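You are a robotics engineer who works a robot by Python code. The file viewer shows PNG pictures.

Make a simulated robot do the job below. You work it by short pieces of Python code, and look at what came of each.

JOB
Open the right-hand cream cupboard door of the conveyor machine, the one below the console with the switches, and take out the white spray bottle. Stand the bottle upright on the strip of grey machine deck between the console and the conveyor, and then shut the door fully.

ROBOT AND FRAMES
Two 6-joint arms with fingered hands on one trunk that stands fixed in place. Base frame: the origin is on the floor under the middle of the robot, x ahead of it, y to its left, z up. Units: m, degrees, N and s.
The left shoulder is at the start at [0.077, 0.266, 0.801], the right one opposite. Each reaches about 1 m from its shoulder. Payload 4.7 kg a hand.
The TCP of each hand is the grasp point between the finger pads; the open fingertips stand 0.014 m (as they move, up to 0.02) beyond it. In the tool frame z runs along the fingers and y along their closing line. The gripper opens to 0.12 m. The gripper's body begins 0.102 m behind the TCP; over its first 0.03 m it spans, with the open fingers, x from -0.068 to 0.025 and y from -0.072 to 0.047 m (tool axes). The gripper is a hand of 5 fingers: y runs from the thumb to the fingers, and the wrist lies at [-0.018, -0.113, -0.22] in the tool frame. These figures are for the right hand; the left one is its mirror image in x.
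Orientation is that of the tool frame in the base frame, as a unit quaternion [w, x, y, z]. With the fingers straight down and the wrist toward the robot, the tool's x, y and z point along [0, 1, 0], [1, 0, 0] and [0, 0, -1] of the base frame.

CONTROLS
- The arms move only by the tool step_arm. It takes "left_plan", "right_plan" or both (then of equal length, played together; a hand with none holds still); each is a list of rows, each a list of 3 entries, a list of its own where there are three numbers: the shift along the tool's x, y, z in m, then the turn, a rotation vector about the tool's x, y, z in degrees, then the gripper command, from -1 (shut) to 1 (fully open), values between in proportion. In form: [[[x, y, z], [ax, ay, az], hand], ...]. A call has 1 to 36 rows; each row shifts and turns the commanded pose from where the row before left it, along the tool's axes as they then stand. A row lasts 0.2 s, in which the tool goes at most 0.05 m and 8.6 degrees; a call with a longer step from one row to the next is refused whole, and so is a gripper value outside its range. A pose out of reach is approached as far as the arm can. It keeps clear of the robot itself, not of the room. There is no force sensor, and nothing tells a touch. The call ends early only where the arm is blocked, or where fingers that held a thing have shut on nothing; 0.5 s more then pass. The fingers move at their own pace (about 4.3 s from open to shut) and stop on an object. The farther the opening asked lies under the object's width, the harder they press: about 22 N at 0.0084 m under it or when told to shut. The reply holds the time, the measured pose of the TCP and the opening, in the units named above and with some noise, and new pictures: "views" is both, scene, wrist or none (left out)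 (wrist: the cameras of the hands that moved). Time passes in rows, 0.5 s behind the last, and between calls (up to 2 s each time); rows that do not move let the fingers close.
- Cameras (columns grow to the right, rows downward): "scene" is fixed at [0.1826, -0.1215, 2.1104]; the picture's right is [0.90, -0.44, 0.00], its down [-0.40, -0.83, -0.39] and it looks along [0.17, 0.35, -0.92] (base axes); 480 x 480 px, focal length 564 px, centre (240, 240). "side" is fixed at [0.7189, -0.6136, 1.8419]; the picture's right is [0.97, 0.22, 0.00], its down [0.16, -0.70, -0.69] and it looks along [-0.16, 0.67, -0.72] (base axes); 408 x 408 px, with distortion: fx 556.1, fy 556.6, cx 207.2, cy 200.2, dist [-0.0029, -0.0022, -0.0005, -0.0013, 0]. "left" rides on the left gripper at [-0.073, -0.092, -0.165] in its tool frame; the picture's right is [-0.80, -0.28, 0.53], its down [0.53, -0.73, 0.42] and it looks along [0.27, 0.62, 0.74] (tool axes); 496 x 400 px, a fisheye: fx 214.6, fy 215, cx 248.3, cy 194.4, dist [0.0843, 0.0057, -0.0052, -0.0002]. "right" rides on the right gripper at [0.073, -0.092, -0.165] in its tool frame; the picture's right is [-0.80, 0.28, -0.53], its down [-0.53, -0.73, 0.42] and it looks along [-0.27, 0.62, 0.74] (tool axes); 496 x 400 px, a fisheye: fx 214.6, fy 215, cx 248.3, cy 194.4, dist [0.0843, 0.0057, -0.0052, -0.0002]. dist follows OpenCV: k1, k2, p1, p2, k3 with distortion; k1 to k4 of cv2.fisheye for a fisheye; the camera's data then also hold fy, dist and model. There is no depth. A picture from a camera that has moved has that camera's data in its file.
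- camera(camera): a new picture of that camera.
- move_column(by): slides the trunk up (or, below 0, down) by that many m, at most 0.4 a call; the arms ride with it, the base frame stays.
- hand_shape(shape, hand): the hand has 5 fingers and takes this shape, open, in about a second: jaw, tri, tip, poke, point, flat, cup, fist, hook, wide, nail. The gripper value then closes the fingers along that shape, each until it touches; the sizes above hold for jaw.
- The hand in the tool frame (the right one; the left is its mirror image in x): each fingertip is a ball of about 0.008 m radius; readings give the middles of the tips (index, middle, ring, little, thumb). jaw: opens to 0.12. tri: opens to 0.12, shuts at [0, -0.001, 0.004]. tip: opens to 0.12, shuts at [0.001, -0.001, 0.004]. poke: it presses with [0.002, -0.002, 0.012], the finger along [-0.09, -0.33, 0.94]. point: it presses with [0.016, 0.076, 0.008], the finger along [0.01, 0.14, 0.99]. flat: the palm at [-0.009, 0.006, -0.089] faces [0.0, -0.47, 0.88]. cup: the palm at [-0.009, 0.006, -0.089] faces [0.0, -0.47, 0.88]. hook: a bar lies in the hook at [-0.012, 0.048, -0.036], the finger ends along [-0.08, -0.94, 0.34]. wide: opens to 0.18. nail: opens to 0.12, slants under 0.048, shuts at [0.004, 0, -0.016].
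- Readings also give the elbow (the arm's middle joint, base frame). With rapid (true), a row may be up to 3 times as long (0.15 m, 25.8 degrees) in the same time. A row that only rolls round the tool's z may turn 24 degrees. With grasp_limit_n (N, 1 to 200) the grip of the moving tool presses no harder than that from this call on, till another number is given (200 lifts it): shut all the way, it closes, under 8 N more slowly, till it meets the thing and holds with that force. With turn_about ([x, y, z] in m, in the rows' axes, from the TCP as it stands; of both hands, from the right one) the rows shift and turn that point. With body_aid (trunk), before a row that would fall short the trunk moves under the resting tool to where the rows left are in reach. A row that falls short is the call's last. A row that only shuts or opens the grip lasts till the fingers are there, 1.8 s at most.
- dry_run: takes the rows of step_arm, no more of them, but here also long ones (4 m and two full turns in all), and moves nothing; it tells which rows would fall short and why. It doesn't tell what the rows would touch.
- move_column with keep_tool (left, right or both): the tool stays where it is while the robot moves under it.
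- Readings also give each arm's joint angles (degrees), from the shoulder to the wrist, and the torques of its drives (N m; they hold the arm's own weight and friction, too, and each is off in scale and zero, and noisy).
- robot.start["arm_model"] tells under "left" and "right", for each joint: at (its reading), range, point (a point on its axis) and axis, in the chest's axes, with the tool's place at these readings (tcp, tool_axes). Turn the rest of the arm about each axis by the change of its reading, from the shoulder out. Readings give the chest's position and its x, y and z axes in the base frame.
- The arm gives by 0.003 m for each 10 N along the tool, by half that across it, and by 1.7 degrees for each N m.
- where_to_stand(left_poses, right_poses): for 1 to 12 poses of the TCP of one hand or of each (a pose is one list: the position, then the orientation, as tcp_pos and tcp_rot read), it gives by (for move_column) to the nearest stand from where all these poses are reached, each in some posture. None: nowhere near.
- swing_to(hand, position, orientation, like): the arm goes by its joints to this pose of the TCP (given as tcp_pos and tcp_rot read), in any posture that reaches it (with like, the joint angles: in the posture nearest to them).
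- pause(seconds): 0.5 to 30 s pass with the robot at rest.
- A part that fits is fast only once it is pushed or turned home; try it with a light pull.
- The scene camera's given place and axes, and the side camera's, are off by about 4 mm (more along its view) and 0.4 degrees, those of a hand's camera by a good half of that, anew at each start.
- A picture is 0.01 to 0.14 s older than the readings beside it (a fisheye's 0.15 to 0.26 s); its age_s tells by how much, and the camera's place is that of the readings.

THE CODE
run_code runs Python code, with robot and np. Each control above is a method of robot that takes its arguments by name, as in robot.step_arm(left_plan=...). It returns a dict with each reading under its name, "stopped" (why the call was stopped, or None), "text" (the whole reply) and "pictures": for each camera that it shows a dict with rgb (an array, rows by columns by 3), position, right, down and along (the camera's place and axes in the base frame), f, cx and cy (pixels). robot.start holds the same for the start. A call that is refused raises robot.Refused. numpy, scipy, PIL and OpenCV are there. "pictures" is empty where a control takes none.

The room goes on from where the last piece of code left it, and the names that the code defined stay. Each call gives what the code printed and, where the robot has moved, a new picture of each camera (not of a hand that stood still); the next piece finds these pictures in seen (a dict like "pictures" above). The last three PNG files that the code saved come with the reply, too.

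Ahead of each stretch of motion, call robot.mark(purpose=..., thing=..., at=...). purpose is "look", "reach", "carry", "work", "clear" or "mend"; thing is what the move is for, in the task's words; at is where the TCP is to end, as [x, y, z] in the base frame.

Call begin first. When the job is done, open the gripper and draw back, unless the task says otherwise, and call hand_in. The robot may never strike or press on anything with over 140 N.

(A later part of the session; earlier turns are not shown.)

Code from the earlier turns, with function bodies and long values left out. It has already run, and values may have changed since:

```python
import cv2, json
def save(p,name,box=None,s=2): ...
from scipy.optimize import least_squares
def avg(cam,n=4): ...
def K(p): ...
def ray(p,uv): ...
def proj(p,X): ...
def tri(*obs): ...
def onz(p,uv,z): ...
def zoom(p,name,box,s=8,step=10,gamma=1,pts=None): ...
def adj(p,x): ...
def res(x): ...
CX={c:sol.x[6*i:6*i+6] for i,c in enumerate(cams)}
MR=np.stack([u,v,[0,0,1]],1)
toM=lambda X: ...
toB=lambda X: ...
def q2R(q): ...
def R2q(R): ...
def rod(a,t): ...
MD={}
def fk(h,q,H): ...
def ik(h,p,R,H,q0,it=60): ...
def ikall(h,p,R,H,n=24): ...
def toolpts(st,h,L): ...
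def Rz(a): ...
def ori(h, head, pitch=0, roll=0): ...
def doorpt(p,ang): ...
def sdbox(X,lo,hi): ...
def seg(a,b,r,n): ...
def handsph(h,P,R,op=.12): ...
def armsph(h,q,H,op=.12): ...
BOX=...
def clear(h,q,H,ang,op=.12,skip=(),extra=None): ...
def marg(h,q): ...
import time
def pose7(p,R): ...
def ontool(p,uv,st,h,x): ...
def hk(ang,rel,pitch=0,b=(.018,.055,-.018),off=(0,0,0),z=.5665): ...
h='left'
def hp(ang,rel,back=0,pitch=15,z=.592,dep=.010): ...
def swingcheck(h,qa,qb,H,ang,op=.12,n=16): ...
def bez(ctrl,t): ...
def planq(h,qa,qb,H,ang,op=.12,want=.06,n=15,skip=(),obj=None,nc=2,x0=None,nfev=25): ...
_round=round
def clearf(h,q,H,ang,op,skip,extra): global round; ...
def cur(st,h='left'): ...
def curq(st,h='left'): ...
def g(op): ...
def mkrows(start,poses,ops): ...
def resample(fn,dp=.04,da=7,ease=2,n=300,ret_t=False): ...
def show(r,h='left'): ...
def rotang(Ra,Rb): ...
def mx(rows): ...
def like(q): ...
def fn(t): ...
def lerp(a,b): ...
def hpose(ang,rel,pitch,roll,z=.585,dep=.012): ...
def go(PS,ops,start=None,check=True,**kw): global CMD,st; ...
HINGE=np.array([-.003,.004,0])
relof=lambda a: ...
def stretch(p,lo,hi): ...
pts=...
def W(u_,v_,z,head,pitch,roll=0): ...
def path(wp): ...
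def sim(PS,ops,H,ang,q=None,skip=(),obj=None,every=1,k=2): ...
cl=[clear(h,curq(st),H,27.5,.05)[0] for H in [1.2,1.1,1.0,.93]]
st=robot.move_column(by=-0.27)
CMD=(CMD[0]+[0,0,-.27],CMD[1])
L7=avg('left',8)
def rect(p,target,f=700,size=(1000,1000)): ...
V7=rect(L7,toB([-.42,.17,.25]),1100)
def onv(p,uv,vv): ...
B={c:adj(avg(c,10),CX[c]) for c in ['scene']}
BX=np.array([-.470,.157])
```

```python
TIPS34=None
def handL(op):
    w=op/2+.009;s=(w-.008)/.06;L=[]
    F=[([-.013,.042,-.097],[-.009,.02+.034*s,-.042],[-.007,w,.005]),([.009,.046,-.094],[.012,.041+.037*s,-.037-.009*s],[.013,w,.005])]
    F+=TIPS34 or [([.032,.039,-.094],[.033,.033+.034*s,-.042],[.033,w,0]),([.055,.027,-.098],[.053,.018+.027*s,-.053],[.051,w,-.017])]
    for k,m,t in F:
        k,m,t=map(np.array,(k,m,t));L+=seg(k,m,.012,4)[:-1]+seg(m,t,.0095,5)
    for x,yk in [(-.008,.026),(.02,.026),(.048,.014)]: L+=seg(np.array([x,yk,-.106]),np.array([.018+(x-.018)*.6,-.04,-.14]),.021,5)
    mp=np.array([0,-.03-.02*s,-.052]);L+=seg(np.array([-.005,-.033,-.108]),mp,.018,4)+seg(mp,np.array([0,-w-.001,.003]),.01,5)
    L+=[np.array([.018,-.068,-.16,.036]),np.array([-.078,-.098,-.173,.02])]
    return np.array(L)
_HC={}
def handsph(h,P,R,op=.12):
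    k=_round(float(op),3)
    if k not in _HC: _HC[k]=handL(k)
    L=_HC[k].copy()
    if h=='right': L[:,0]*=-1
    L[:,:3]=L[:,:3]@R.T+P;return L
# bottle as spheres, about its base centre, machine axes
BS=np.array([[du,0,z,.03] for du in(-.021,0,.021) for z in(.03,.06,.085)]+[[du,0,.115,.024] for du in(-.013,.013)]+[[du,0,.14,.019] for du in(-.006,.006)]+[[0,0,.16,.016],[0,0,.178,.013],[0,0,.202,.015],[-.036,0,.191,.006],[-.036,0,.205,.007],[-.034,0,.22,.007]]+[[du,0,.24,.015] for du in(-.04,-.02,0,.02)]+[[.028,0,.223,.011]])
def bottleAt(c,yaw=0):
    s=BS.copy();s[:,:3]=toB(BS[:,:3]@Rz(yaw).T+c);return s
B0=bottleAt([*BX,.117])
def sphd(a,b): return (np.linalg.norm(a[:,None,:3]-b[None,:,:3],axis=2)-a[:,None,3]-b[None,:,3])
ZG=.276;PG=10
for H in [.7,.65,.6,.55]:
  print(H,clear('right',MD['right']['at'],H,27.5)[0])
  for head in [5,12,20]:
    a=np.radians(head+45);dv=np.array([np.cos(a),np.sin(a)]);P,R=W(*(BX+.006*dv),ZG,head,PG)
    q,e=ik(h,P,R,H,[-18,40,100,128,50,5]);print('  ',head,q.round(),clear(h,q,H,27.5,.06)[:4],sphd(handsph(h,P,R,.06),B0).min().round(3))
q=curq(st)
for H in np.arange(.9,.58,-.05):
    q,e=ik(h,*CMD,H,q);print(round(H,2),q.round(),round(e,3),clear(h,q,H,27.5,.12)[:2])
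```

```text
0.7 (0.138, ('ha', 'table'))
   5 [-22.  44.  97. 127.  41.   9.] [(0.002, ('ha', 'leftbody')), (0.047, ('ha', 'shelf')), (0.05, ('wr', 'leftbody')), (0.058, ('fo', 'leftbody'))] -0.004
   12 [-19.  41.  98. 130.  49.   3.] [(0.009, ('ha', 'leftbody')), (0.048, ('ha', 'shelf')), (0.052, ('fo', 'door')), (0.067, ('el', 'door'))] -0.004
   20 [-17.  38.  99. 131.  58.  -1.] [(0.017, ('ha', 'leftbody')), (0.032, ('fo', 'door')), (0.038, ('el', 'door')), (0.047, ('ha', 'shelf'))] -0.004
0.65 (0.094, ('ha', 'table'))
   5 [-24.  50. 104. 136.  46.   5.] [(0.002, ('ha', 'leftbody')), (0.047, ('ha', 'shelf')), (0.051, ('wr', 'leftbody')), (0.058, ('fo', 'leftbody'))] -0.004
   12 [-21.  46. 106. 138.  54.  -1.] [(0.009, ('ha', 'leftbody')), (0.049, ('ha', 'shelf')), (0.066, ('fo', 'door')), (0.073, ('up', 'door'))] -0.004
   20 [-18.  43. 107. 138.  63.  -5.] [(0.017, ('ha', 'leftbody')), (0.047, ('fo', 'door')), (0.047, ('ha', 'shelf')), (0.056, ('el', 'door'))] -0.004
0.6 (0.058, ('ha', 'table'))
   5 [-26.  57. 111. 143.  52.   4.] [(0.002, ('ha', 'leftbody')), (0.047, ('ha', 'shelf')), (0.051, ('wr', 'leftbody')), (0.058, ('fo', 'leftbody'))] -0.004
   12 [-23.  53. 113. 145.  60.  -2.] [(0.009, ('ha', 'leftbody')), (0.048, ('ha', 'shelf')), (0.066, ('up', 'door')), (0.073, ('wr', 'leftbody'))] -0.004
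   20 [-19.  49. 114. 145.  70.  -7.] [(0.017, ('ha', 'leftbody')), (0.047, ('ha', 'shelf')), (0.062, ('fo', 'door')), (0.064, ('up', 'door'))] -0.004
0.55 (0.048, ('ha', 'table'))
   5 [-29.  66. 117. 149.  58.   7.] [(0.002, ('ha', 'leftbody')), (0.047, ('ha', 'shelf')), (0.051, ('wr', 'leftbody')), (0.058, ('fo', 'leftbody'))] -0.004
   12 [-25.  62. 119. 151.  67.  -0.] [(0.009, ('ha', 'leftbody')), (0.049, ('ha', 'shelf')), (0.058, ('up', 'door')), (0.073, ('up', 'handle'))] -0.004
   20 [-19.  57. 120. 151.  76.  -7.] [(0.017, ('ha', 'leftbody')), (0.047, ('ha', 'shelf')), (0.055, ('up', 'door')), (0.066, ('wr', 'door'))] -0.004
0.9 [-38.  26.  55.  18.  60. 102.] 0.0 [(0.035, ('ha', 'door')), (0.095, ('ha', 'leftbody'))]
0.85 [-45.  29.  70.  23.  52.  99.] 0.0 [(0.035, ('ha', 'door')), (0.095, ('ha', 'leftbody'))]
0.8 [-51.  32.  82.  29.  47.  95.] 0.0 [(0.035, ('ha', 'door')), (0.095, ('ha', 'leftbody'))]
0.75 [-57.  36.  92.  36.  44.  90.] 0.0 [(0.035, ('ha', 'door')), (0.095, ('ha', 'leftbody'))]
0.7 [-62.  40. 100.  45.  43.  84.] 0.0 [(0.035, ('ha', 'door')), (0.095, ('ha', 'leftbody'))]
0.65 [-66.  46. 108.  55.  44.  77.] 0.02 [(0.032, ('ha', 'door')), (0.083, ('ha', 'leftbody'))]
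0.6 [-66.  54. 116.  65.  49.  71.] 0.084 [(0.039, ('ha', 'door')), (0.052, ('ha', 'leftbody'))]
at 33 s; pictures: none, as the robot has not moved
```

```python
HG=.63;HEAD=19
def gp(head=HEAD,dep=.006):
    a=np.radians(head+45);return [*(BX+dep*np.array([np.cos(a),np.sin(a)])),head]
def planp(a,b,H,ang,op,want,x0,obj=None,bottle=None,n=17,z=lambda t:ZG,pitch=lambda t:PG,skip=(),nfev=30):
    T=np.linspace(0,1,n)
    def ctrl(x): return [np.array(a)]+[c*[1,1,200] for c in x.reshape(-1,3)]+[np.array(b)]
    qs=[np.array([-25,48,112,135,55,5.]) for t in T]
    def f(x):
        Z=bez(ctrl(x),T);r=list((np.diff(Z,axis=0)*[3,3,.012]).ravel())
        for i,(t,zz) in enumerate(zip(T,Z)):
            P,R=W(zz[0],zz[1],z(t),zz[2],pitch(t));q,e=ik(h,P,R,H,qs[i])
            q,e=ik1(h,P,R,H,q)
            r.append(max(0,want-clearf(h,q,H,ang,op,skip,obj(P,R) if obj else None))*30)
            if bottle is not None: r.append(max(0,.018-sphd(handsph(h,P,R,op),bottle).min())*30)
        return np.array(r)
    return ctrl(least_squares(f,(np.array(x0)/[1,1,200]).ravel(),x_scale=.03,max_nfev=nfev,diff_step=1e-3).x)
def ik1(h,p,R,H,q):
    P,Q,pts,axs=fk(h,q,H);e=np.r_[p-P,.3*cv2.Rodrigues(R@Q.T)[0].ravel()];J=np.vstack([np.cross(axs,P-pts).T,.3*axs.T])
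    return q+np.degrees(np.linalg.solve(J.T@J+1e-6*np.eye(6),J.T@e)),0
TIPS34=[([.032,.039,-.094],[.033,.02,-.047],[.033,-.01,-.07]),([.055,.027,-.098],[.053,.01,-.056],[.051,-.015,-.075])];_HC={}
t0=time.time()
MOUTH=[-.455,0.0,-12]
CI=planp(MOUTH,gp(),HG,27.5,.066,.04,[[-.43,.05,0],[-.44,.11,12]],bottle=B0)
for zz in bez(CI,np.linspace(0,1,13)):
    P,R=W(zz[0],zz[1],ZG,zz[2],PG);q,e=ik(h,P,R,HG,[-25,48,112,135,55,5.]);print(zz.round(3),q.round(),clear(h,q,HG,27.5,.066)[:3],sphd(handsph(h,P,R,.066),B0).min().round(3))
print(time.time()-t0)
PS=resample(path([[*toM(CMD[0]),-22,10],[-.525,-.10,.273,-19,10],[MOUTH[0],MOUTH[1],ZG,MOUTH[2],PG]]),.022,5)
ops=np.interp(np.arange(len(PS)),[-1,len(PS)-2],[.12,.066])
q=sim(PS,ops,.93,27.5)
for H in np.arange(.88,.6,-.05):
    q,e=ik(h,*PS[-1],H,q);print(round(H,2),q.round(),round(e,3),clear(h,q,H,27.5,.066)[:3])
```

```text
[ -0.455   0.    -12.   ] [-44.  50. 121. 117.  37.  18.] [(0.008, ('wr', 'door')), (0.011, ('ha', 'leftbody')), (0.022, ('fo', 'door'))] 0.091
[ -0.418   0.042 -12.962] [-36.  50. 118. 125.  35.   9.] [(0.03, ('wr', 'door')), (0.034, ('ha', 'leftbody')), (0.035, ('fo', 'door'))] 0.053
[ -0.393   0.068 -13.499] [-31.  49. 116. 131.  34.   3.] [(0.045, ('fo', 'door')), (0.045, ('wr', 'door')), (0.059, ('ha', 'leftbody'))] 0.031
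[ -0.379   0.083 -13.545] [-28.  48. 114. 134.  34.  -0.] [(0.05, ('fo', 'door')), (0.052, ('wr', 'door')), (0.073, ('ha', 'leftbody'))] 0.021
[ -0.374   0.088 -13.034] [-27.  48. 114. 135.  34.  -2.] [(0.049, ('fo', 'door')), (0.052, ('wr', 'door')), (0.078, ('ha', 'leftbody'))] 0.018
[ -0.376   0.087 -11.901] [-27.  47. 115. 136.  35.  -3.] [(0.046, ('fo', 'door')), (0.048, ('wr', 'door')), (0.076, ('ha', 'leftbody'))] 0.019
[ -0.384   0.084 -10.079] [-28.  47. 116. 135.  37.  -3.] [(0.041, ('fo', 'door')), (0.042, ('wr', 'door')), (0.069, ('ha', 'leftbody'))] 0.022
[-0.397  0.08  -7.503] [-29.  47. 117. 135.  40.  -2.] [(0.035, ('fo', 'door')), (0.035, ('wr', 'door')), (0.059, ('ha', 'leftbody'))] 0.025
[-0.412  0.079 -4.107] [-30.  46. 117. 135.  44.  -2.] [(0.03, ('fo', 'door')), (0.03, ('wr', 'door')), (0.046, ('ha', 'leftbody'))] 0.023
[-0.429  0.083  0.176] [-30.  46. 118. 135.  48.  -2.] [(0.028, ('fo', 'door')), (0.028, ('wr', 'door')), (0.034, ('ha', 'leftbody'))] 0.015
[-0.444  0.097  5.411] [-28.  46. 117. 136.  53.  -2.] [(0.024, ('ha', 'leftbody')), (0.032, ('fo', 'door')), (0.032, ('wr', 'door'))] 0.003
[-0.458  0.122 11.663] [-25.  46. 115. 138.  59.  -4.] [(0.018, ('ha', 'leftbody')), (0.04, ('fo', 'door')), (0.044, ('wr', 'door'))] -0.01
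[-0.467  0.162 19.   ] [-19.  46. 110. 141.  65.  -6.] [(0.016, ('ha', 'leftbody')), (0.047, ('ha', 'shelf')), (0.054, ('fo', 'door'))] 0.005
9.210109949111938
0 [-0.595 -0.166  0.27 ] 0.115 [-32.1  24.6  44.2  16.2  64.6 103.6] 0.0 [(0.035, ('ha', 'door')), (0.093, ('ha', 'leftbody'))]
1 [-0.584 -0.157  0.271] 0.111 [-31.9  24.5  46.4  16.8  62.4 102.7] 0.0 [(0.035, ('ha', 'door')), (0.086, ('ha', 'leftbody'))]
2 [-0.569 -0.144  0.271] 0.106 [-31.6  24.3  49.3  17.8  59.1 101.3] 0.0 [(0.041, ('ha', 'door')), (0.075, ('ha', 'leftbody'))]
3 [-0.554 -0.13   0.272] 0.102 [-30.9  24.1  51.6  18.9  56.1  99.9] 0.0 [(0.048, ('ha', 'door')), (0.063, ('ha', 'leftbody'))]
4 [-0.539 -0.115  0.272] 0.098 [-30.1  24.   53.6  20.2  53.4  98.4] 0.0 [(0.054, ('ha', 'leftbody')), (0.057, ('ha', 'door'))]
5 [-0.525 -0.1    0.273] 0.093 [-29.1  23.9  55.1  21.7  50.8  96.8] 0.0 [(0.044, ('ha', 'leftbody')), (0.066, ('ha', 'door'))]
6 [-0.512 -0.085  0.274] 0.088 [-27.9  23.8  56.4  23.3  48.4  95.1] 0.0 [(0.033, ('ha', 'leftbody')), (0.06, ('ha', 'door'))]
7 [-0.499 -0.069  0.274] 0.084 [-26.6  23.7  57.3  25.3  46.1  93.1] 0.0 [(0.021, ('ha', 'leftbody')), (0.048, ('ha', 'door'))]
8 [-0.487 -0.052  0.275] 0.08 [-25.2  23.5  58.   27.5  44.1  91. ] 0.0 [(0.016, ('ha', 'leftbody')), (0.035, ('wr', 'door'))]
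9 [-0.476 -0.035  0.275] 0.075 [-23.6  23.5  58.3  30.   42.2  88.6] 0.0 [(0.013, ('ha', 'leftbody')), (0.017, ('wr', 'door'))]
10 [-0.465 -0.018  0.276] 0.07 [-21.9  23.4  58.4  32.8  40.6  86.1] 0.0 [(0.004, ('wr', 'door')), (0.012, ('ha', 'leftbody'))]
11 [-0.458 -0.006  0.276] 0.066 [-20.7  23.4  58.3  34.8  39.6  84.3] 0.0 [(-0.001, ('wr', 'door')), (0.012, ('ha', 'leftbody'))]
12 [-0.455 -0.     0.276] 0.066 [-20.1  23.3  58.2  35.8  39.2  83.4] 0.0 [(-0.002, ('wr', 'door')), (0.011, ('ha', 'leftbody'))]
0.88 [-26.  26.  73.  46.  32.  73.] 0.0 [(-0.002, ('wr', 'door')), (0.011, ('ha', 'leftbody')), (0.022, ('fo', 'door'))]
0.83 [-30.  29.  85.  60.  28.  61.] 0.0 [(-0.001, ('wr', 'door')), (0.011, ('ha', 'leftbody')), (0.022, ('fo', 'door'))]
0.78 [-34.  32.  95.  77.  26.  47.] 0.0 [(0.002, ('wr', 'door')), (0.011, ('ha', 'leftbody')), (0.022, ('fo', 'door'))]
0.73 [-38.  37. 105.  93.  27.  33.] 0.0 [(0.005, ('wr', 'door')), (0.011, ('ha', 'leftbody')), (0.022, ('fo', 'door'))]
0.68 [-41.  43. 113. 107.  31.  23.] 0.0 [(0.007, ('wr', 'door')), (0.011, ('ha', 'leftbody')), (0.022, ('fo', 'door'))]
0.63 [-44.  50. 121. 117.  37.  18.] 0.0 [(0.008, ('wr', 'door')), (0.011, ('ha', 'leftbody')), (0.022, ('fo', 'door'))]
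at 33 s; pictures: none, as the robot has not moved
```

```python
import heapq
us=np.arange(-.61,-.30,.01);vs=np.arange(-.18,.181,.01);hs=np.arange(-50,31,3.)
def fields(op,ang,carry=None,zz=ZG):
    UU,VV=np.meshgrid(us,vs,indexing='ij');T=np.stack([UU.ravel(),VV.ravel(),np.full(UU.size,zz)],1);out={k:[] for k in ['wall','door','bot']}
    L=np.vstack([handL(op),[[.018,-.113,-.22,.045]],[[.018,-.095,-.195,.036]]])
    if carry is not None: L=np.vstack([L,carry])
    for hd in hs:
        R=MR.T@ori('left',hd,PG);Lw=L[:,:3]@R.T;r=L[:,3]
        X=(T[:,None]+Lw[None])
        wr=T+R@np.array([.018,-.113,-.22]);dirn=np.array([-.8,-.24,.37])-wr;dirn/=np.linalg.norm(dirn,axis=1)[:,None]
        X=np.concatenate([X,np.stack([wr+dirn*s for s in(.05,.1,.15,.2)],1)],1);r=np.r_[r,[.038]*4];Xf=X.reshape(-1,3)
        f=lambda d:(d.reshape(len(T),-1)-r).min(1).reshape(UU.shape)
        out['wall'].append(np.minimum(f(sdbox(Xf,*BOX['leftbody'])),f(sdbox(Xf,*BOX['brush']))))
        out['door'].append(f(sdbox((Xf-HINGE)@Rz(ang)+HINGE,[-.587,0,.097],[0,.02,.693])))
        if carry is None:
            Bm=toM(B0[:,:3]);d=np.full(len(Xf),9.)
            for b,rb in zip(Bm,B0[:,3]): d=np.minimum(d,np.linalg.norm(Xf-b,axis=1)-rb)
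            out['bot'].append(f(d))
        else: out['bot'].append(np.ones(UU.shape))
    return {k:np.stack(v,2) for k,v in out.items()}
def idx(p): return (np.abs(us-p[0]).argmin(),np.abs(vs-p[1]).argmin(),np.abs(hs-p[2]).argmin())
NB=[(a,b,c) for a in(-1,0,1) for b in(-1,0,1) for c in(-1,0,1) if (a,b,c)!=(0,0,0)]
def dij(F,a,b):
    c=np.minimum(np.minimum(F['wall'],F['door']),F['bot']+.004);cost=1+(.025/np.maximum(c,.002))**3;a=idx(a);b=idx(b)
    dist={a:0};prev={};pq=[(0,a)]
    while pq:
        d,n=heapq.heappop(pq)
        if n==b: break
        if d>dist[n]: continue
        for e in NB:
            m=(n[0]+e[0],n[1]+e[1],n[2]+e[2])
            if all(0<=m[i]<c.shape[i] for i in range(3)):
                dd=d+np.sqrt(e[0]**2+e[1]**2+.6*e[2]**2)*cost[m]
                if dd<dist.get(m,1e18): dist[m]=dd;prev[m]=n;heapq.heappush(pq,(dd,m))
    P=[b]
    while P[-1]!=a: P.append(prev[P[-1]])
    return np.array([[us[i[0]],vs[i[1]],hs[i[2]],F['wall'][i],F['door'][i],F['bot'][i]] for i in P[::-1]])
t0=time.time()
for op in [.066,.09]:
    F=fields(op,27.5);print(op);print(dij(F,[-.6,-.17,-22],gp())[::2].round(3))
print(time.time()-t0)
```

```text
0.066
[[ -0.6    -0.17  -23.      0.119   0.058   0.278]
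 [ -0.58   -0.15  -23.      0.099   0.061   0.253]
 [ -0.56   -0.13  -23.      0.079   0.069   0.228]
 [ -0.54   -0.12  -23.      0.069   0.068   0.213]
 [ -0.52   -0.11  -23.      0.059   0.067   0.199]
 [ -0.5    -0.11  -23.      0.061   0.058   0.196]
 [ -0.48   -0.09  -26.      0.048   0.05    0.175]
 [ -0.46   -0.07  -26.      0.042   0.041   0.155]
 [ -0.44   -0.05  -26.      0.038   0.041   0.134]
 [ -0.43   -0.03  -26.      0.034   0.04    0.115]
 [ -0.41   -0.01  -26.      0.04    0.037   0.095]
 [ -0.41    0.01  -23.      0.038   0.041   0.078]
 [ -0.41    0.03  -17.      0.04    0.035   0.063]
 [ -0.42    0.05  -11.      0.033   0.035   0.045]
 [ -0.42    0.07   -5.      0.038   0.032   0.028]
 [ -0.44    0.08    1.      0.023   0.031   0.018]
 [ -0.45    0.08    7.      0.02    0.019   0.021]
 [ -0.46    0.09   13.      0.017   0.018   0.018]
 [ -0.46    0.1    19.      0.023   0.014   0.013]
 [ -0.47    0.11   25.      0.021   0.017   0.016]
 [ -0.48    0.13   28.      0.014   0.035   0.015]
 [ -0.48    0.15   25.      0.011   0.057   0.008]
 [ -0.47    0.16   19.      0.013   0.072   0.007]]
0.09
[[ -0.6    -0.17  -23.      0.108   0.048   0.27 ]
 [ -0.58   -0.15  -23.      0.088   0.049   0.244]
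 [ -0.56   -0.13  -23.      0.068   0.057   0.219]
 [ -0.54   -0.12  -23.      0.061   0.057   0.204]
 [ -0.52   -0.11  -23.      0.052   0.057   0.189]
 [ -0.5    -0.11  -23.      0.054   0.047   0.186]
 [ -0.48   -0.09  -26.      0.041   0.05    0.164]
 [ -0.46   -0.07  -26.      0.039   0.041   0.144]
 [ -0.44   -0.05  -26.      0.038   0.041   0.125]
 [ -0.43   -0.03  -26.      0.034   0.04    0.105]
 [ -0.41   -0.01  -26.      0.04    0.037   0.087]
 [ -0.41    0.01  -23.      0.038   0.041   0.07 ]
 [ -0.41    0.03  -17.      0.04    0.035   0.054]
 [ -0.42    0.05  -11.      0.033   0.035   0.035]
 [ -0.43    0.06   -5.      0.028   0.028   0.026]
 [ -0.44    0.07    1.      0.023   0.023   0.019]
 [ -0.45    0.08    7.      0.02    0.019   0.016]
 [ -0.46    0.09   13.      0.017   0.018   0.018]
 [ -0.46    0.1    19.      0.023   0.014   0.016]
 [ -0.47    0.12   25.      0.017   0.026   0.016]
 [ -0.47    0.14   25.      0.017   0.044   0.012]
 [ -0.47    0.16   19.      0.013   0.072   0.011]]
3.9298877716064453
at 33 s; pictures: none, as the robot has not moved
```

```python
MOUTH=[-.412,0.0,-24.5]
PS=resample(path([[*toM(CMD[0]),-22,10],[-.545,-.125,.272,-24,10],[-.465,-.075,.274,-27,10],[MOUTH[0],MOUTH[1],ZG,MOUTH[2],PG]]),.026,5)
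ops=np.interp(np.arange(len(PS)),[-1,len(PS)-4],[.12,.08])
q=sim(PS,ops,.93,27.5,k=3)
for H in np.arange(.88,.6,-.05):
    q,e=ik(h,*PS[-1],H,q);print(round(H,2),q.round(),round(e,3),clear(h,q,H,27.5,.08)[:3],[c for c in clear(h,q,H,27.5,.08) if c[1][0] in('sh','up')][:2])
print(clear('right',curq(st,'right'),.63,27.5)[:4])
print('chest to handle',sdbox(np.array([doorpt([-.53,-.047,.6],27.5)]),[-.05,-.2,.4],[.14,.2,.75]))
```

```text
0 [-0.594 -0.164  0.27 ] 0.116 [-31.9  24.7  44.1  15.9  64.7 103.9] 0.0 [(0.034, ('ha', 'door')), (0.091, ('ha', 'leftbody')), (0.165, ('up', 'door'))]
1 [-0.581 -0.153  0.271] 0.111 [-31.4  24.9  45.9  15.7  62.5 103.5] 0.0 [(0.036, ('ha', 'door')), (0.081, ('ha', 'leftbody')), (0.163, ('up', 'door'))]
2 [-0.561 -0.137  0.271] 0.107 [-30.4  25.   48.4  15.4  59.4 102.9] 0.0 [(0.043, ('ha', 'door')), (0.067, ('ha', 'leftbody')), (0.151, ('wr', 'door'))]
3 [-0.54  -0.121  0.272] 0.102 [-29.4  25.1  50.5  14.9  56.6 102.5] 0.0 [(0.05, ('ha', 'door')), (0.057, ('ha', 'leftbody')), (0.128, ('wr', 'door'))]
4 [-0.518 -0.108  0.273] 0.098 [-28.2  25.   52.4  14.1  53.9 102.2] 0.0 [(0.046, ('ha', 'leftbody')), (0.053, ('ha', 'door')), (0.105, ('wr', 'door'))]
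5 [-0.495 -0.096  0.273] 0.093 [-26.9  24.9  54.   13.1  51.4 102. ] 0.0 [(0.038, ('ha', 'leftbody')), (0.056, ('ha', 'door')), (0.082, ('wr', 'door'))]
6 [-0.473 -0.082  0.274] 0.089 [-25.3  24.8  55.1  12.5  49.  101.8] 0.0 [(0.039, ('ha', 'leftbody')), (0.049, ('ha', 'door')), (0.06, ('wr', 'door'))]
7 [-0.454 -0.064  0.274] 0.084 [-23.5  24.7  55.6  12.6  46.7 101.3] 0.0 [(0.038, ('ha', 'leftbody')), (0.04, ('wr', 'door')), (0.044, ('ha', 'door'))]
8 [-0.438 -0.044  0.275] 0.08 [-21.4  24.8  55.6  13.2  44.6 100.7] 0.0 [(0.024, ('wr', 'door')), (0.035, ('ha', 'leftbody')), (0.048, ('fo', 'door'))]
9 [-0.424 -0.023  0.275] 0.08 [-19.1  24.9  55.   14.4  42.7  99.9] 0.0 [(0.018, ('wr', 'door')), (0.034, ('ha', 'leftbody')), (0.037, ('fo', 'door'))]
10 [-0.416 -0.008  0.276] 0.08 [-17.5  25.1  54.3  15.4  41.5  99.2] 0.0 [(0.019, ('wr', 'door')), (0.032, ('fo', 'door')), (0.035, ('ha', 'leftbody'))]
11 [-0.412  0.     0.276] 0.08 [-16.7  25.1  53.9  16.   41.   98.8] 0.0 [(0.022, ('wr', 'door')), (0.029, ('fo', 'door')), (0.036, ('ha', 'leftbody'))]
0.88 [-23.  28.  69.  23.  32.  94.] 0.0 [(0.021, ('wr', 'door')), (0.035, ('fo', 'door')), (0.036, ('ha', 'leftbody'))] [(0.118, ('up', 'door')), (0.137, ('up', 'handle'))]
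0.83 [-27.  31.  82.  33.  25.  86.] 0.0 [(0.021, ('wr', 'door')), (0.036, ('ha', 'leftbody')), (0.038, ('fo', 'door'))] [(0.113, ('up', 'door')), (0.126, ('up', 'handle'))]
0.78 [-31.  35.  92.  49.  20.  73.] 0.0 [(0.022, ('wr', 'door')), (0.036, ('ha', 'leftbody')), (0.041, ('fo', 'door'))] [(0.114, ('up', 'door')), (0.119, ('up', 'handle'))]
0.73 [-35.  39. 102.  71.  19.  55.] 0.0 [(0.024, ('wr', 'door')), (0.036, ('ha', 'leftbody')), (0.045, ('fo', 'door'))] [(0.111, ('up', 'handle')), (0.113, ('up', 'door'))]
0.68 [-38.  45. 110.  92.  21.  38.] 0.0 [(0.027, ('wr', 'door')), (0.036, ('ha', 'leftbody')), (0.045, ('fo', 'door'))] [(0.098, ('sh', 'handle')), (0.104, ('up', 'handle'))]
0.63 [-41.  53. 117. 107.  26.  28.] 0.0 [(0.029, ('wr', 'door')), (0.036, ('ha', 'leftbody')), (0.045, ('fo', 'door'))] [(0.094, ('sh', 'handle')), (0.102, ('up', 'handle'))]
[(0.077, ('ha', 'table')), (0.191, ('ha', 'top')), (0.202, ('ha', 'console')), (0.215, ('ha', 'rwall'))]
chest to handle [0.194]
at 33 s; pictures: none, as the robot has not moved
```

```python
MOUTH=[-.41,0.0,-26]
robot.mark(purpose='reach',thing='white spray bottle',at=[float(x) for x in toB([*gp()[:2],ZG])])
st=robot.hand_shape(shape='tri',hand='left');show(st)
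PS=resample(path([[*toM(CMD[0]),-22,10],[-.545,-.125,.272,-24,10],[-.465,-.074,.274,-28.5,10],[MOUTH[0],MOUTH[1],ZG,MOUTH[2],PG]]),.024,5)
ops=np.interp(np.arange(len(PS)),[-1,len(PS)-4],[.12,.08])
go(PS,ops)
L8=avg('left',6);st8=st
V8=rect(L8,toB([-.47,.157,.25]),900);zoom(V8,'a.png',(0,0,1000,1000),1,step=50,gamma=.6,pts=toB([[*BX,z] for z in(.117,.2,.282,.31,.372)]))
```

```text
stopped None t 34.1
_tcp_pos [0.1383, 0.5814, 0.269]
_tcp_rot [0.628, 0.144, 0.755, -0.122]
_opening 0.1179
_fingertips [[-0.0105, 0.067, 0.0054], [0.0111, 0.068, 0.0049], [0.03, -0.0092, -0.0619], [0.0438, -0.0113, -0.069], [-0.0002, -0.0689, 0.0029]]
_joint angles [-32.6, 24.6, 0.0, 44.1, 16.3, 64.7, 103.6]
_joint torques [-10.77, 13.12, -0.28, 2.97, 0.49, 2.01, -0.1]
chest [0.0024, 0.0015, 0.9299]
(13, np.float64(0.0235327500777507), np.float64(1.4562261909681324))
stopped None t 38.3
_tcp_pos [0.3937, 0.5674, 0.2728]
_tcp_rot [0.624, 0.171, 0.749, -0.144]
_opening 0.0782
_fingertips [[-0.0102, 0.0481, 0.0055], [0.0101, 0.0478, 0.0047], [0.0291, -0.0083, -0.0663], [0.0426, -0.0107, -0.0728], [-0.0002, -0.0488, 0.0026]]
_joint angles [-16.4, 25.6, 0.0, 53.3, 14.0, 41.2, 100.4]
_joint torques [-0.08, 13.64, -1.04, 7.45, 0.34, 1.84, -0.02]
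chest [0.0021, 0.0028, 0.9294]
err [ 0.0011 -0.0003 -0.0032] 0.4306602740784383
at 38 s; pictures: scene, left, side, a.png
```

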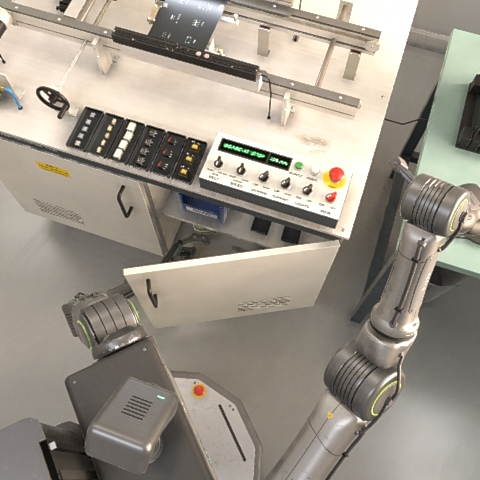

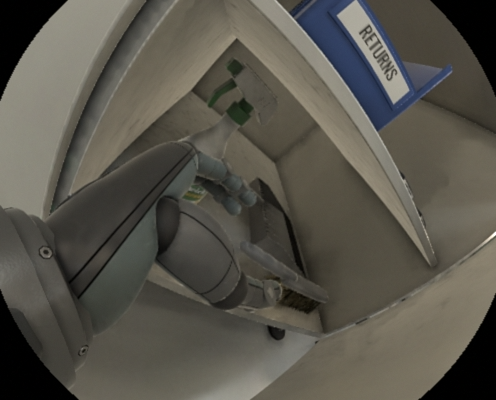

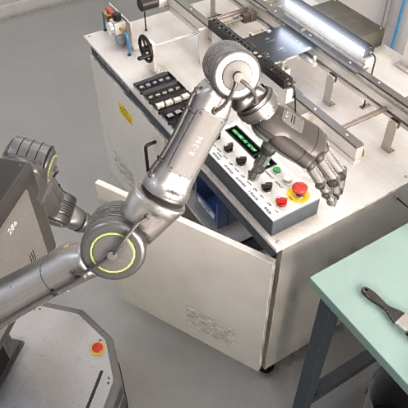

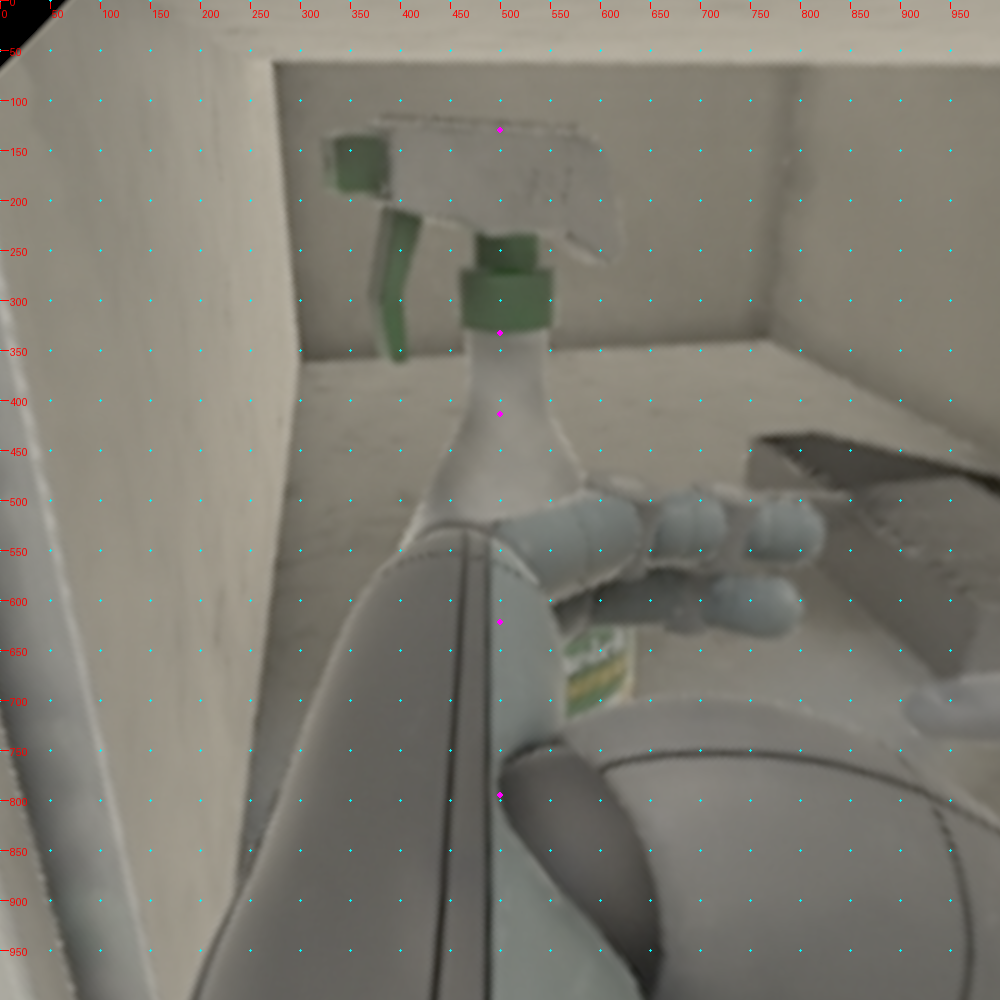

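```python
for n,a,b in [('collar',(421,374),(507.5,300)),('stem',(421,342),(507,250)),('trigtip',(357,413),(399,361)),('nozzle',(340,283),(359,163)),('tail',(488,347),(603,265))]:
    X,e=tri((V7,a),(V8,b));print(n,toM(X),e)
print('cam',toM(V8['position']))
for vv in [.15,.157]:
  for n,a,b in [('collar',(461,300),(554,300)),('neck',(469,350),(547,350)),('neck',(469,390),(546,390)),('cone',(461,420),(554,420)),('cone',(448,450),(568,450)),('cone',(433,480),(584,480)),('trig',(390,360),(407,360))]: print(n,onv(V8,a,vv),onv(V8,b,vv))
print('wall',onv(V8,(92,700),.021),toM(onz(V8,(245,800),.117)),toM(onz(V8,(301,360),.117)))
print('brush end',toM(tri((V7,(708,628)),(V8,(905,712)))[0]))
q=curq(st)
for H in np.arange(.88,.6,-.05):
    q,e=ik(h,*CMD,H,q);print(round(H,2),q.round(),round(e,3),clear(h,q,H,27.5,.08)[:2])
st=robot.move_column(by=-0.30,keep_tool='left');show(st)
L9=avg('left',8);st9=st
V9=rect(L9,toB([-.47,.157,.25]),900);zoom(V9,'a.png',(200,50,800,650),1.7,step=50,gamma=.6,pts=toB([[*BX,z] for z in(.117,.2,.282,.31,.372)]))
```

```text
collar [-0.4652  0.1687  0.3181] [0.0004 0.0004]
stem [-0.4655  0.1678  0.3341] [0.001 0.001]
trigtip [-0.5037  0.1574  0.3023] [0.0003 0.0003]
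nozzle [-0.513   0.1509  0.3625] [0.0008 0.0008]
tail [-0.4368  0.1532  0.3311] [0.0006 0.0006]
cam [-0.5209 -0.1336  0.3761]
collar [-0.4837  0.15    0.3225] [-0.4536  0.15    0.3216]
neck [-0.4814  0.15    0.3064] [-0.4556  0.15    0.3054]
neck [-0.4816  0.15    0.2931] [-0.4556  0.15    0.2918]
cone [-0.4844  0.15    0.2829] [-0.4526  0.15    0.2811]
cone [-0.489   0.15    0.2726] [-0.4474  0.15    0.27  ]
cone [-0.4943  0.15    0.2621] [-0.4413  0.15    0.2585]
trig [-0.5069  0.15    0.3043] [-0.5015  0.15    0.304 ]
collar [-0.4828  0.157   0.3212] [-0.452   0.157   0.3202]
neck [-0.4804  0.157   0.3047] [-0.454   0.157   0.3036]
neck [-0.4806  0.157   0.2911] [-0.454   0.157   0.2897]
cone [-0.4835  0.157   0.2806] [-0.451   0.157   0.2788]
cone [-0.4882  0.157   0.2701] [-0.4456  0.157   0.2674]
cone [-0.4937  0.157   0.2593] [-0.4393  0.157   0.2556]
trig [-0.5065  0.157   0.3025] [-0.501   0.157   0.3023]
wall [-0.5731  0.021   0.2733] [-0.5739  0.1722  0.117 ] [-0.5712  0.9069  0.117 ]
brush end [-0.3418  0.0931  0.1893]
0.88 [-22.  28.  69.  20.  32.  97.] 0.0 [(0.027, ('wr', 'door')), (0.037, ('ha', 'leftbody'))]
0.83 [-27.  31.  81.  29.  25.  90.] 0.0 [(0.026, ('wr', 'door')), (0.037, ('ha', 'leftbody'))]
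0.78 [-31.  35.  92.  44.  20.  78.] 0.0 [(0.027, ('wr', 'door')), (0.037, ('ha', 'leftbody'))]
0.73 [-34.  40. 101.  66.  18.  60.] 0.0 [(0.028, ('wr', 'door')), (0.037, ('ha', 'leftbody'))]
0.68 [-38.  46. 109.  88.  20.  42.] 0.0 [(0.031, ('wr', 'door')), (0.037, ('ha', 'leftbody'))]
0.63 [-41.  53. 117. 104.  25.  31.] 0.0 [(0.034, ('wr', 'door')), (0.037, ('ha', 'leftbody'))]
stopped None t 43.3
_tcp_pos [0.3942, 0.5683, 0.2739]
_tcp_rot [0.624, 0.17, 0.749, -0.144]
_opening 0.0781
_fingertips [[-0.0102, 0.0481, 0.0055], [0.0101, 0.0478, 0.0047], [0.0291, -0.0083, -0.0663], [0.0426, -0.0107, -0.0728], [-0.0002, -0.0488, 0.0026]]
_joint angles [-41.1, 53.6, 0.0, 116.7, 105.3, 25.2, 30.2]
_joint torques [-2.89, 14.78, -0.63, 8.13, -0.83, 1.25, 0.01]
chest [0.0024, 0.0015, 0.6308]
at 43 s; pictures: scene, right, side, a.png
```

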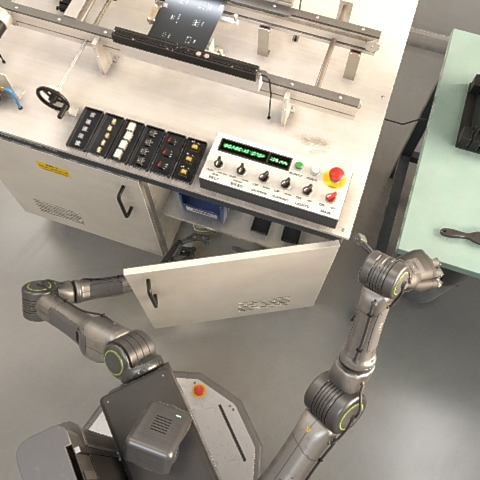

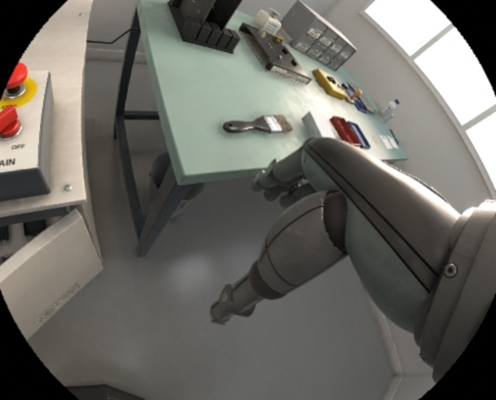

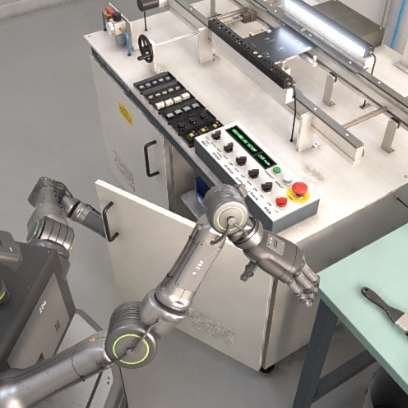

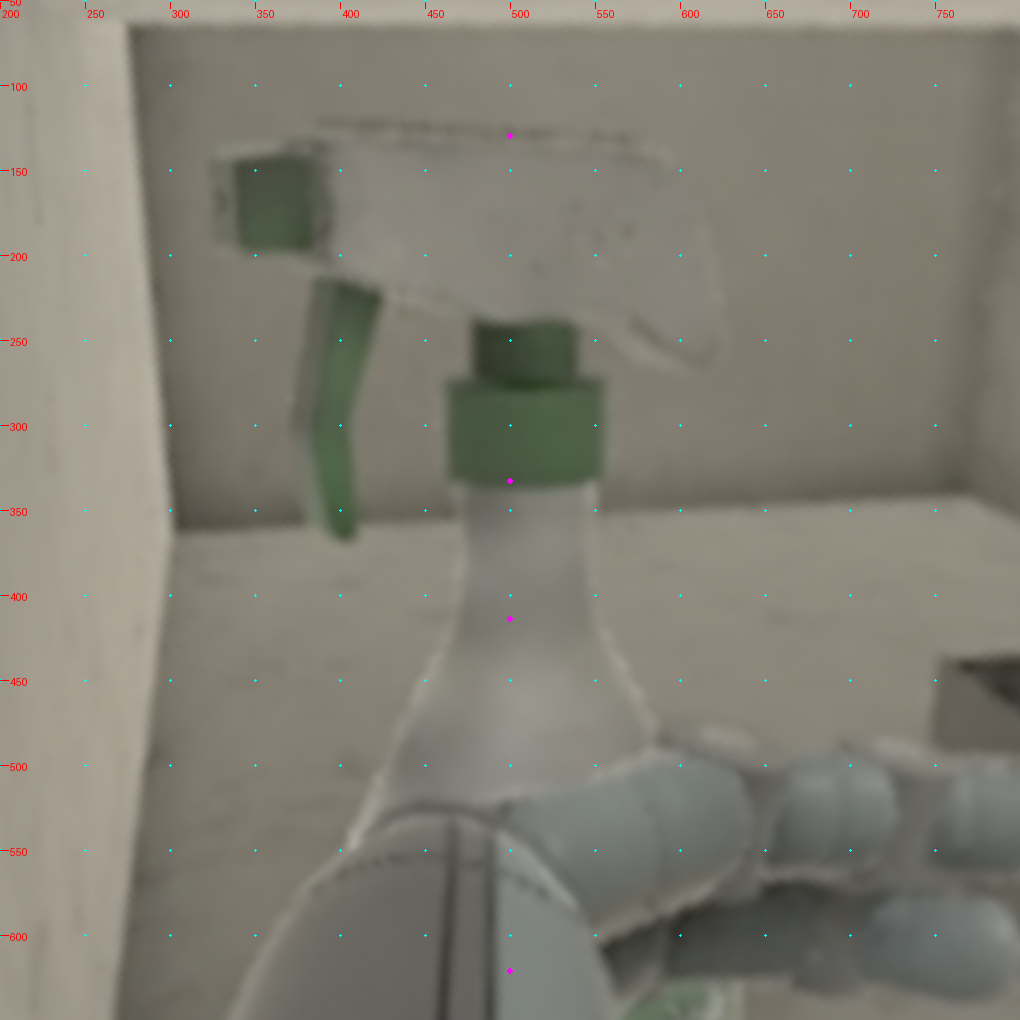

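```python
BX=np.array([-.4665,.162]);B0=bottleAt([*BX,.117])
BOX['leftbody']=([-1.19,.02,.09],[-.573,.9,.767]);BOX['leftdoor']=([-1.19,0,.09],[-.589,.02,.693]);BOX['brush']=([-.335,.08,.11],[0,.45,.19])
TIPS34=[([.032,.039,-.094],[.033,.026,-.044],[.031,.0,-.047]),([.055,.027,-.098],[.052,.016,-.056],[.048,-.005,-.057])];_HC={}
ZG=.275;PG=8
print(toM(cur(st)[0]),toM(CMD[0]))
CMD=(cur(st)[0],CMD[1]);m=toM(CMD[0])
g_=gp(24,.007)
WPI=[[*m,-26,10],[-.41,.035,ZG,-16,9.5],[-.428,.066,ZG,-3,9],[-.447,.086,ZG,9,8],[-.461,.105,ZG,18,8],[-.468,.135,ZG,24,8],[g_[0],g_[1],ZG,24,8]]
PS=resample(path(WPI),.012,4,ease=1);q=curq(st)
for p,R in PS:
    q,e=ik(h,p,R,.63,q);print(toM(p).round(3),q.round(),clear(h,q,.63,27.5,.08)[:3],sphd(handsph(h,p,R,.08),B0).min().round(3),np.unravel_index(sphd(handsph(h,p,R,.08),B0).argmin(),(len(handL(.08)),len(B0))))
```

```text
[-0.4093  0.0015  0.2739] [-0.41   0.     0.276]
[-0.409  0.007  0.274] [-40.  53. 116. 107.  26.  28.] [(0.034, ('wr', 'door')), (0.038, ('ha', 'leftbody')), (0.049, ('fo', 'door'))] 0.079 (np.int64(13), np.int64(10))
[-0.41   0.019  0.275] [-39.  52. 117. 114.  28.  21.] [(0.034, ('wr', 'door')), (0.037, ('ha', 'leftbody')), (0.046, ('fo', 'door'))] 0.07 (np.int64(14), np.int64(10))
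[-0.41   0.031  0.275] [-37.  50. 117. 120.  31.  15.] [(0.031, ('wr', 'door')), (0.037, ('ha', 'leftbody')), (0.04, ('fo', 'door'))] 0.061 (np.int64(14), np.int64(10))
[-0.411  0.042  0.275] [-35.  49. 118. 125.  34.   9.] [(0.029, ('wr', 'door')), (0.034, ('fo', 'door')), (0.036, ('ha', 'leftbody'))] 0.051 (np.int64(15), np.int64(10))
[-0.417  0.052  0.275] [-34.  48. 118. 128.  38.   6.] [(0.027, ('wr', 'door')), (0.03, ('fo', 'door')), (0.033, ('ha', 'leftbody'))] 0.042 (np.int64(15), np.int64(10))
[-0.424  0.061  0.275] [-33.  47. 118. 130.  42.   4.] [(0.025, ('wr', 'door')), (0.028, ('fo', 'door')), (0.029, ('ha', 'leftbody'))] 0.034 (np.int64(15), np.int64(12))
[-0.43   0.069  0.275] [-32.  46. 118. 131.  46.   2.] [(0.022, ('wr', 'door')), (0.023, ('fo', 'door')), (0.026, ('ha', 'leftbody'))] 0.027 (np.int64(15), np.int64(12))
[-0.436  0.075  0.275] [-30.  44. 118. 132.  50.  -0.] [(0.018, ('fo', 'door')), (0.018, ('wr', 'door')), (0.024, ('ha', 'leftbody'))] 0.023 (np.int64(15), np.int64(11))
[-0.443  0.081  0.275] [-29.  43. 118. 132.  53.  -1.] [(0.014, ('fo', 'door')), (0.015, ('wr', 'door')), (0.022, ('ha', 'leftbody'))] 0.02 (np.int64(15), np.int64(11))
[-0.449  0.088  0.275] [-27.  42. 118. 133.  57.  -3.] [(0.012, ('fo', 'door')), (0.013, ('wr', 'door')), (0.02, ('ha', 'leftbody'))] 0.017 (np.int64(15), np.int64(11))
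[-0.455  0.095  0.275] [-26.  41. 117. 134.  61.  -4.] [(0.009, ('fo', 'door')), (0.013, ('wr', 'door')), (0.018, ('ha', 'leftbody'))] 0.017 (np.int64(15), np.int64(11))
[-0.461  0.105  0.275] [-24.  40. 116. 134.  65.  -5.] [(0.01, ('fo', 'door')), (0.016, ('ha', 'leftbody')), (0.016, ('wr', 'door'))] 0.016 (np.int64(15), np.int64(9))
[-0.465  0.116  0.275] [-22.  40. 115. 135.  68.  -6.] [(0.014, ('fo', 'door')), (0.016, ('ha', 'leftbody')), (0.021, ('wr', 'door'))] 0.014 (np.int64(15), np.int64(9))
[-0.467  0.127  0.275] [-20.  40. 114. 135.  70.  -7.] [(0.016, ('ha', 'leftbody')), (0.017, ('fo', 'door')), (0.029, ('wr', 'door'))] 0.012 (np.int64(15), np.int64(9))
[-0.468  0.139  0.275] [-18.  41. 112. 136.  70.  -6.] [(0.016, ('ha', 'leftbody')), (0.025, ('fo', 'door')), (0.039, ('wr', 'door'))] 0.011 (np.int64(15), np.int64(9))
[-0.467  0.151  0.275] [-17.  41. 110. 137.  70.  -6.] [(0.017, ('ha', 'leftbody')), (0.034, ('fo', 'door')), (0.043, ('el', 'door'))] 0.011 (np.int64(15), np.int64(9))
[-0.465  0.163  0.275] [-16.  42. 109. 137.  69.  -6.] [(0.018, ('ha', 'leftbody')), (0.04, ('fo', 'door')), (0.043, ('el', 'door'))] 0.01 (np.int64(5), np.int64(16))
[-0.464  0.169  0.275] [-15.  42. 108. 137.  69.  -6.] [(0.02, ('ha', 'leftbody')), (0.042, ('fo', 'door')), (0.043, ('el', 'door'))] 0.008 (np.int64(20), np.int64(9))
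at 43 s; pictures: none, as the robot has not moved
```

```python
WPI=[[*m,-26,10],[-.41,.035,ZG,-16,9.5],[-.428,.067,ZG,-4,9],[-.446,.087,ZG,7.5,8],[-.460,.107,ZG,16.5,8]]
PS=resample(path(WPI),.014,4.5,ease=1)
go(PS,.086)
L10=avg('left',8);st10=st
V10=rect(L10,toB([*BX,.27]),700);zoom(V10,'a.png',(100,100,800,800),1.5,step=50,gamma=.6,pts=toB([[*BX,z] for z in(.117,.2,.282,.31,.372)]))
B={c:adj(avg(c,4),CX[c]) for c in ['scene','side']}
zoom(B['scene'],'b.png',(90,200,250,320),6,gamma=.6,pts=pts)
```

```text
(11, np.float64(0.013567511611922857), np.float64(4.361058264300801))
stopped None t 46.0
_tcp_pos [0.4326, 0.6787, 0.2749]
_tcp_rot [0.647, -0.108, 0.748, 0.097]
_opening 0.0838
_fingertips [[-0.0104, 0.0508, 0.0051], [0.0101, 0.051, 0.005], [0.0291, -0.0083, -0.0663], [0.0426, -0.0107, -0.0728], [0.0007, -0.0519, 0.0038]]
_joint angles [-24.3, 41.6, 0.0, 116.4, 134.4, 63.9, -4.7]
_joint torques [1.84, 16.24, -0.29, 8.33, -1.63, 0.18, -0.06]
chest [0.0026, 0.0014, 0.6308]
err [-0.0002 -0.     -0.0001] 0.43593175793770766
at 46 s; pictures: scene, left, side, a.png, b.png
```

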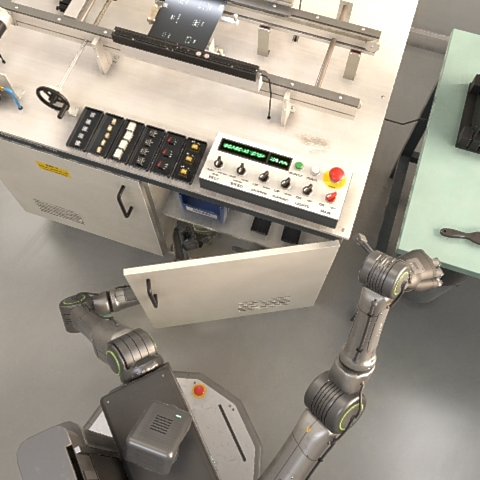

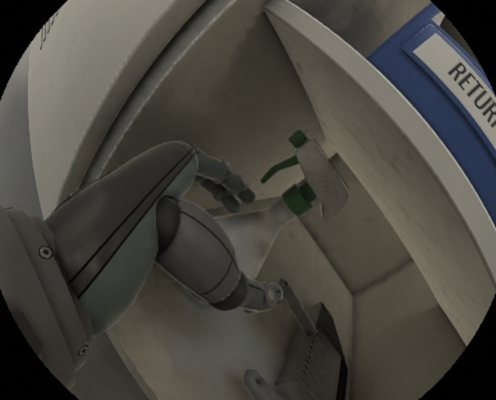

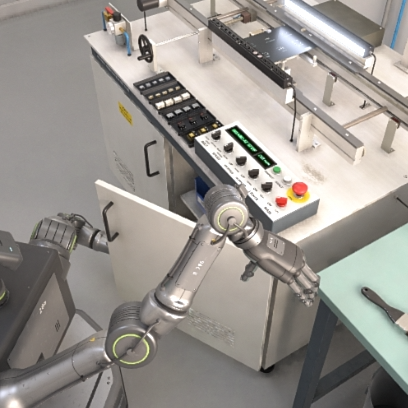

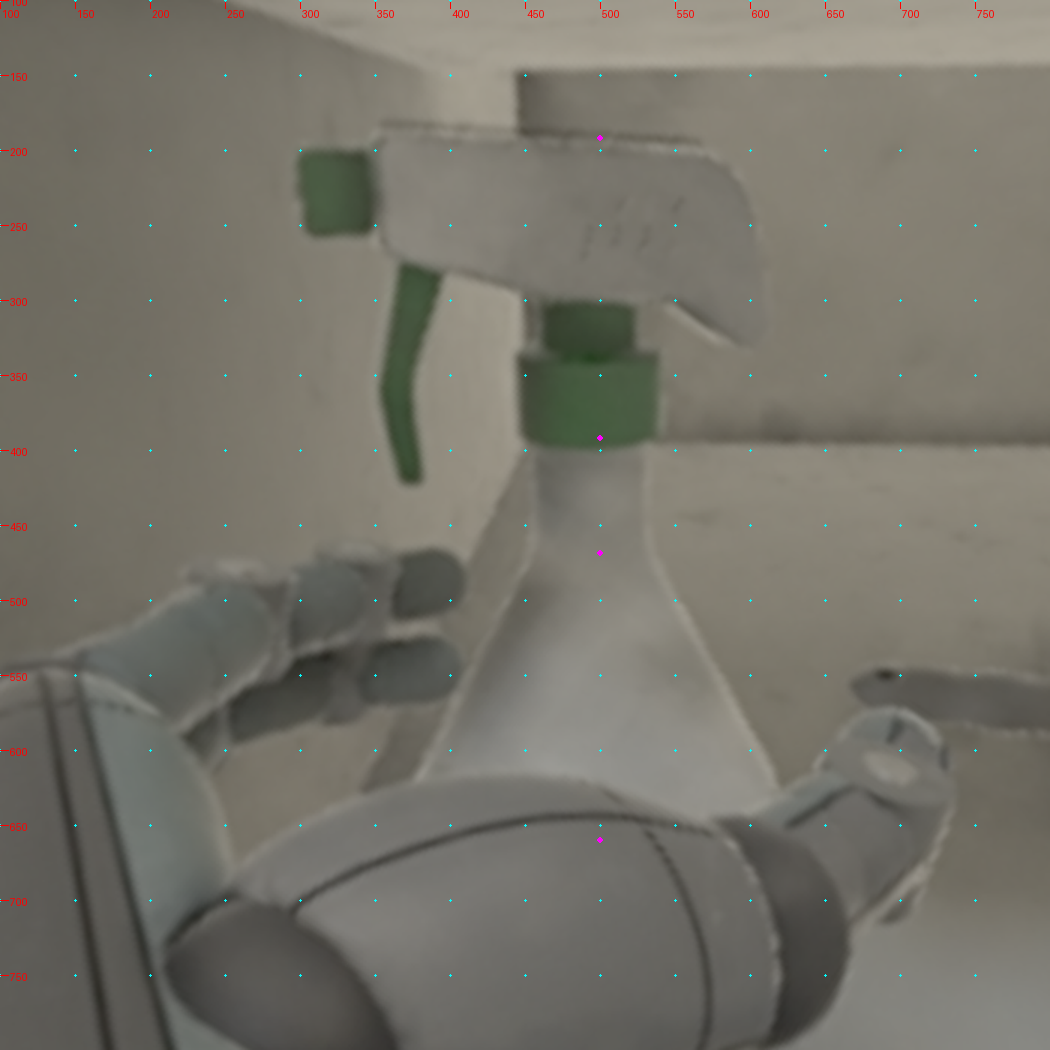

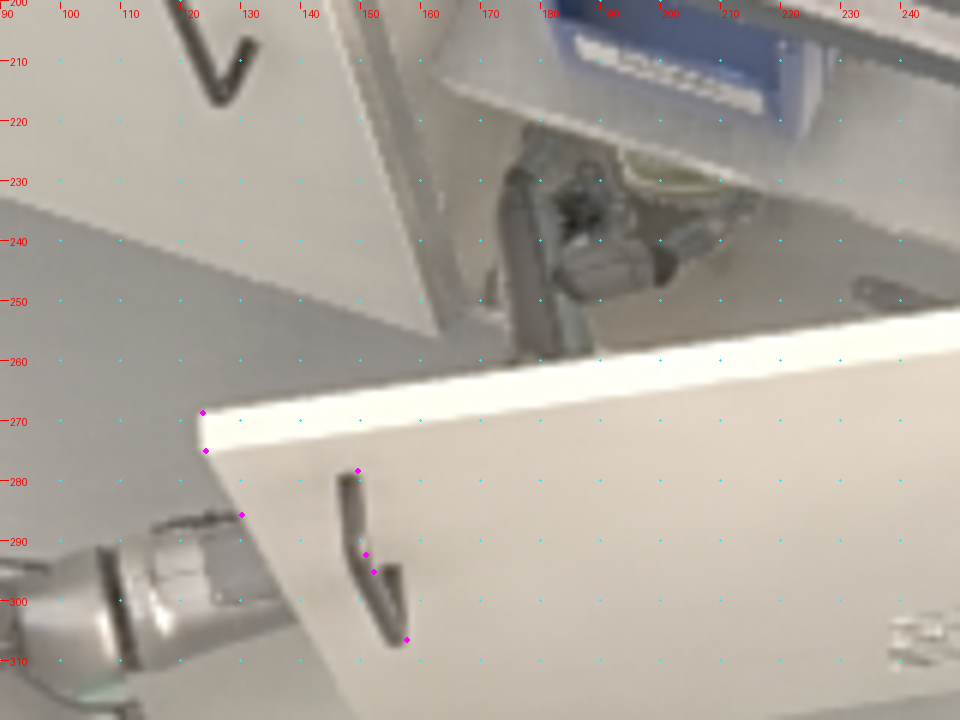

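```python
for n,a,b,c in [('collar',(421,374),(509,304),(492,364)),('stem',(421,342),(508,255),(492,319)),('trigtip',(357,413),(397,366),(374,422)),('nozzle',(340,283),(354,169),(324,228)),('top',(420,259),(508,127),(492,187))]:
    X,e=tri((V7,a),(V9,b),(V10,c));X2,e2=tri((V9,b),(V10,c));print(n,toM(X),e,toM(X2),e2)
for n,a,b in [('collar',(446,364),(538,364)),('neck',(454,430),(531,430)),('cone',(452,470),(535,470)),('cone',(437,500),(550,500)),('cone',(411,550),(578,550)),('cone',(386,600),(604,600))]: print(n,onv(V10,a,.158),onv(V10,b,.158))
print(proj(V10,toolpts(st,'left',st['left_fingertips'])))
```

```text
collar [-0.4681  0.161   0.3189] [0.0009 0.0018 0.0013] [-0.4683  0.1503  0.3214] [0.0006 0.0006]
stem [-0.4682  0.1606  0.3342] [0.0008 0.0015 0.0009] [-0.4684  0.1516  0.3358] [0. 0.]
trigtip [-0.5065  0.1486  0.3031] [0.0012 0.0017 0.0008] [-0.5053  0.1407  0.3049] [0.0002 0.0002]
nozzle [-0.5157  0.1428  0.3621] [0.0005 0.0009 0.0006] [-0.5149  0.1381  0.3624] [0.0002 0.0002]
top [-0.4682  0.1603  0.3728] [0.0009 0.0012 0.0009] [-0.4683  0.1526  0.3731] [0.0002 0.0002]
collar [-0.4841  0.158   0.3201] [-0.4538  0.158   0.3205]
neck [-0.4821  0.158   0.2974] [-0.4557  0.158   0.2979]
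cone [-0.4831  0.158   0.2828] [-0.4541  0.158   0.2834]
cone [-0.4889  0.158   0.2712] [-0.4485  0.158   0.2721]
cone [-0.4993  0.158   0.2508] [-0.4378  0.158   0.2526]
cone [-0.51   0.158  0.229] [-0.4272  0.158   0.2318]
[[386.8794 486.6219]
 [384.1073 546.0464]
 [376.9974 782.3567]
 [363.2845 857.855 ]
 [693.0803 610.6211]]
at 46 s; pictures: none, as the robot has not moved
```

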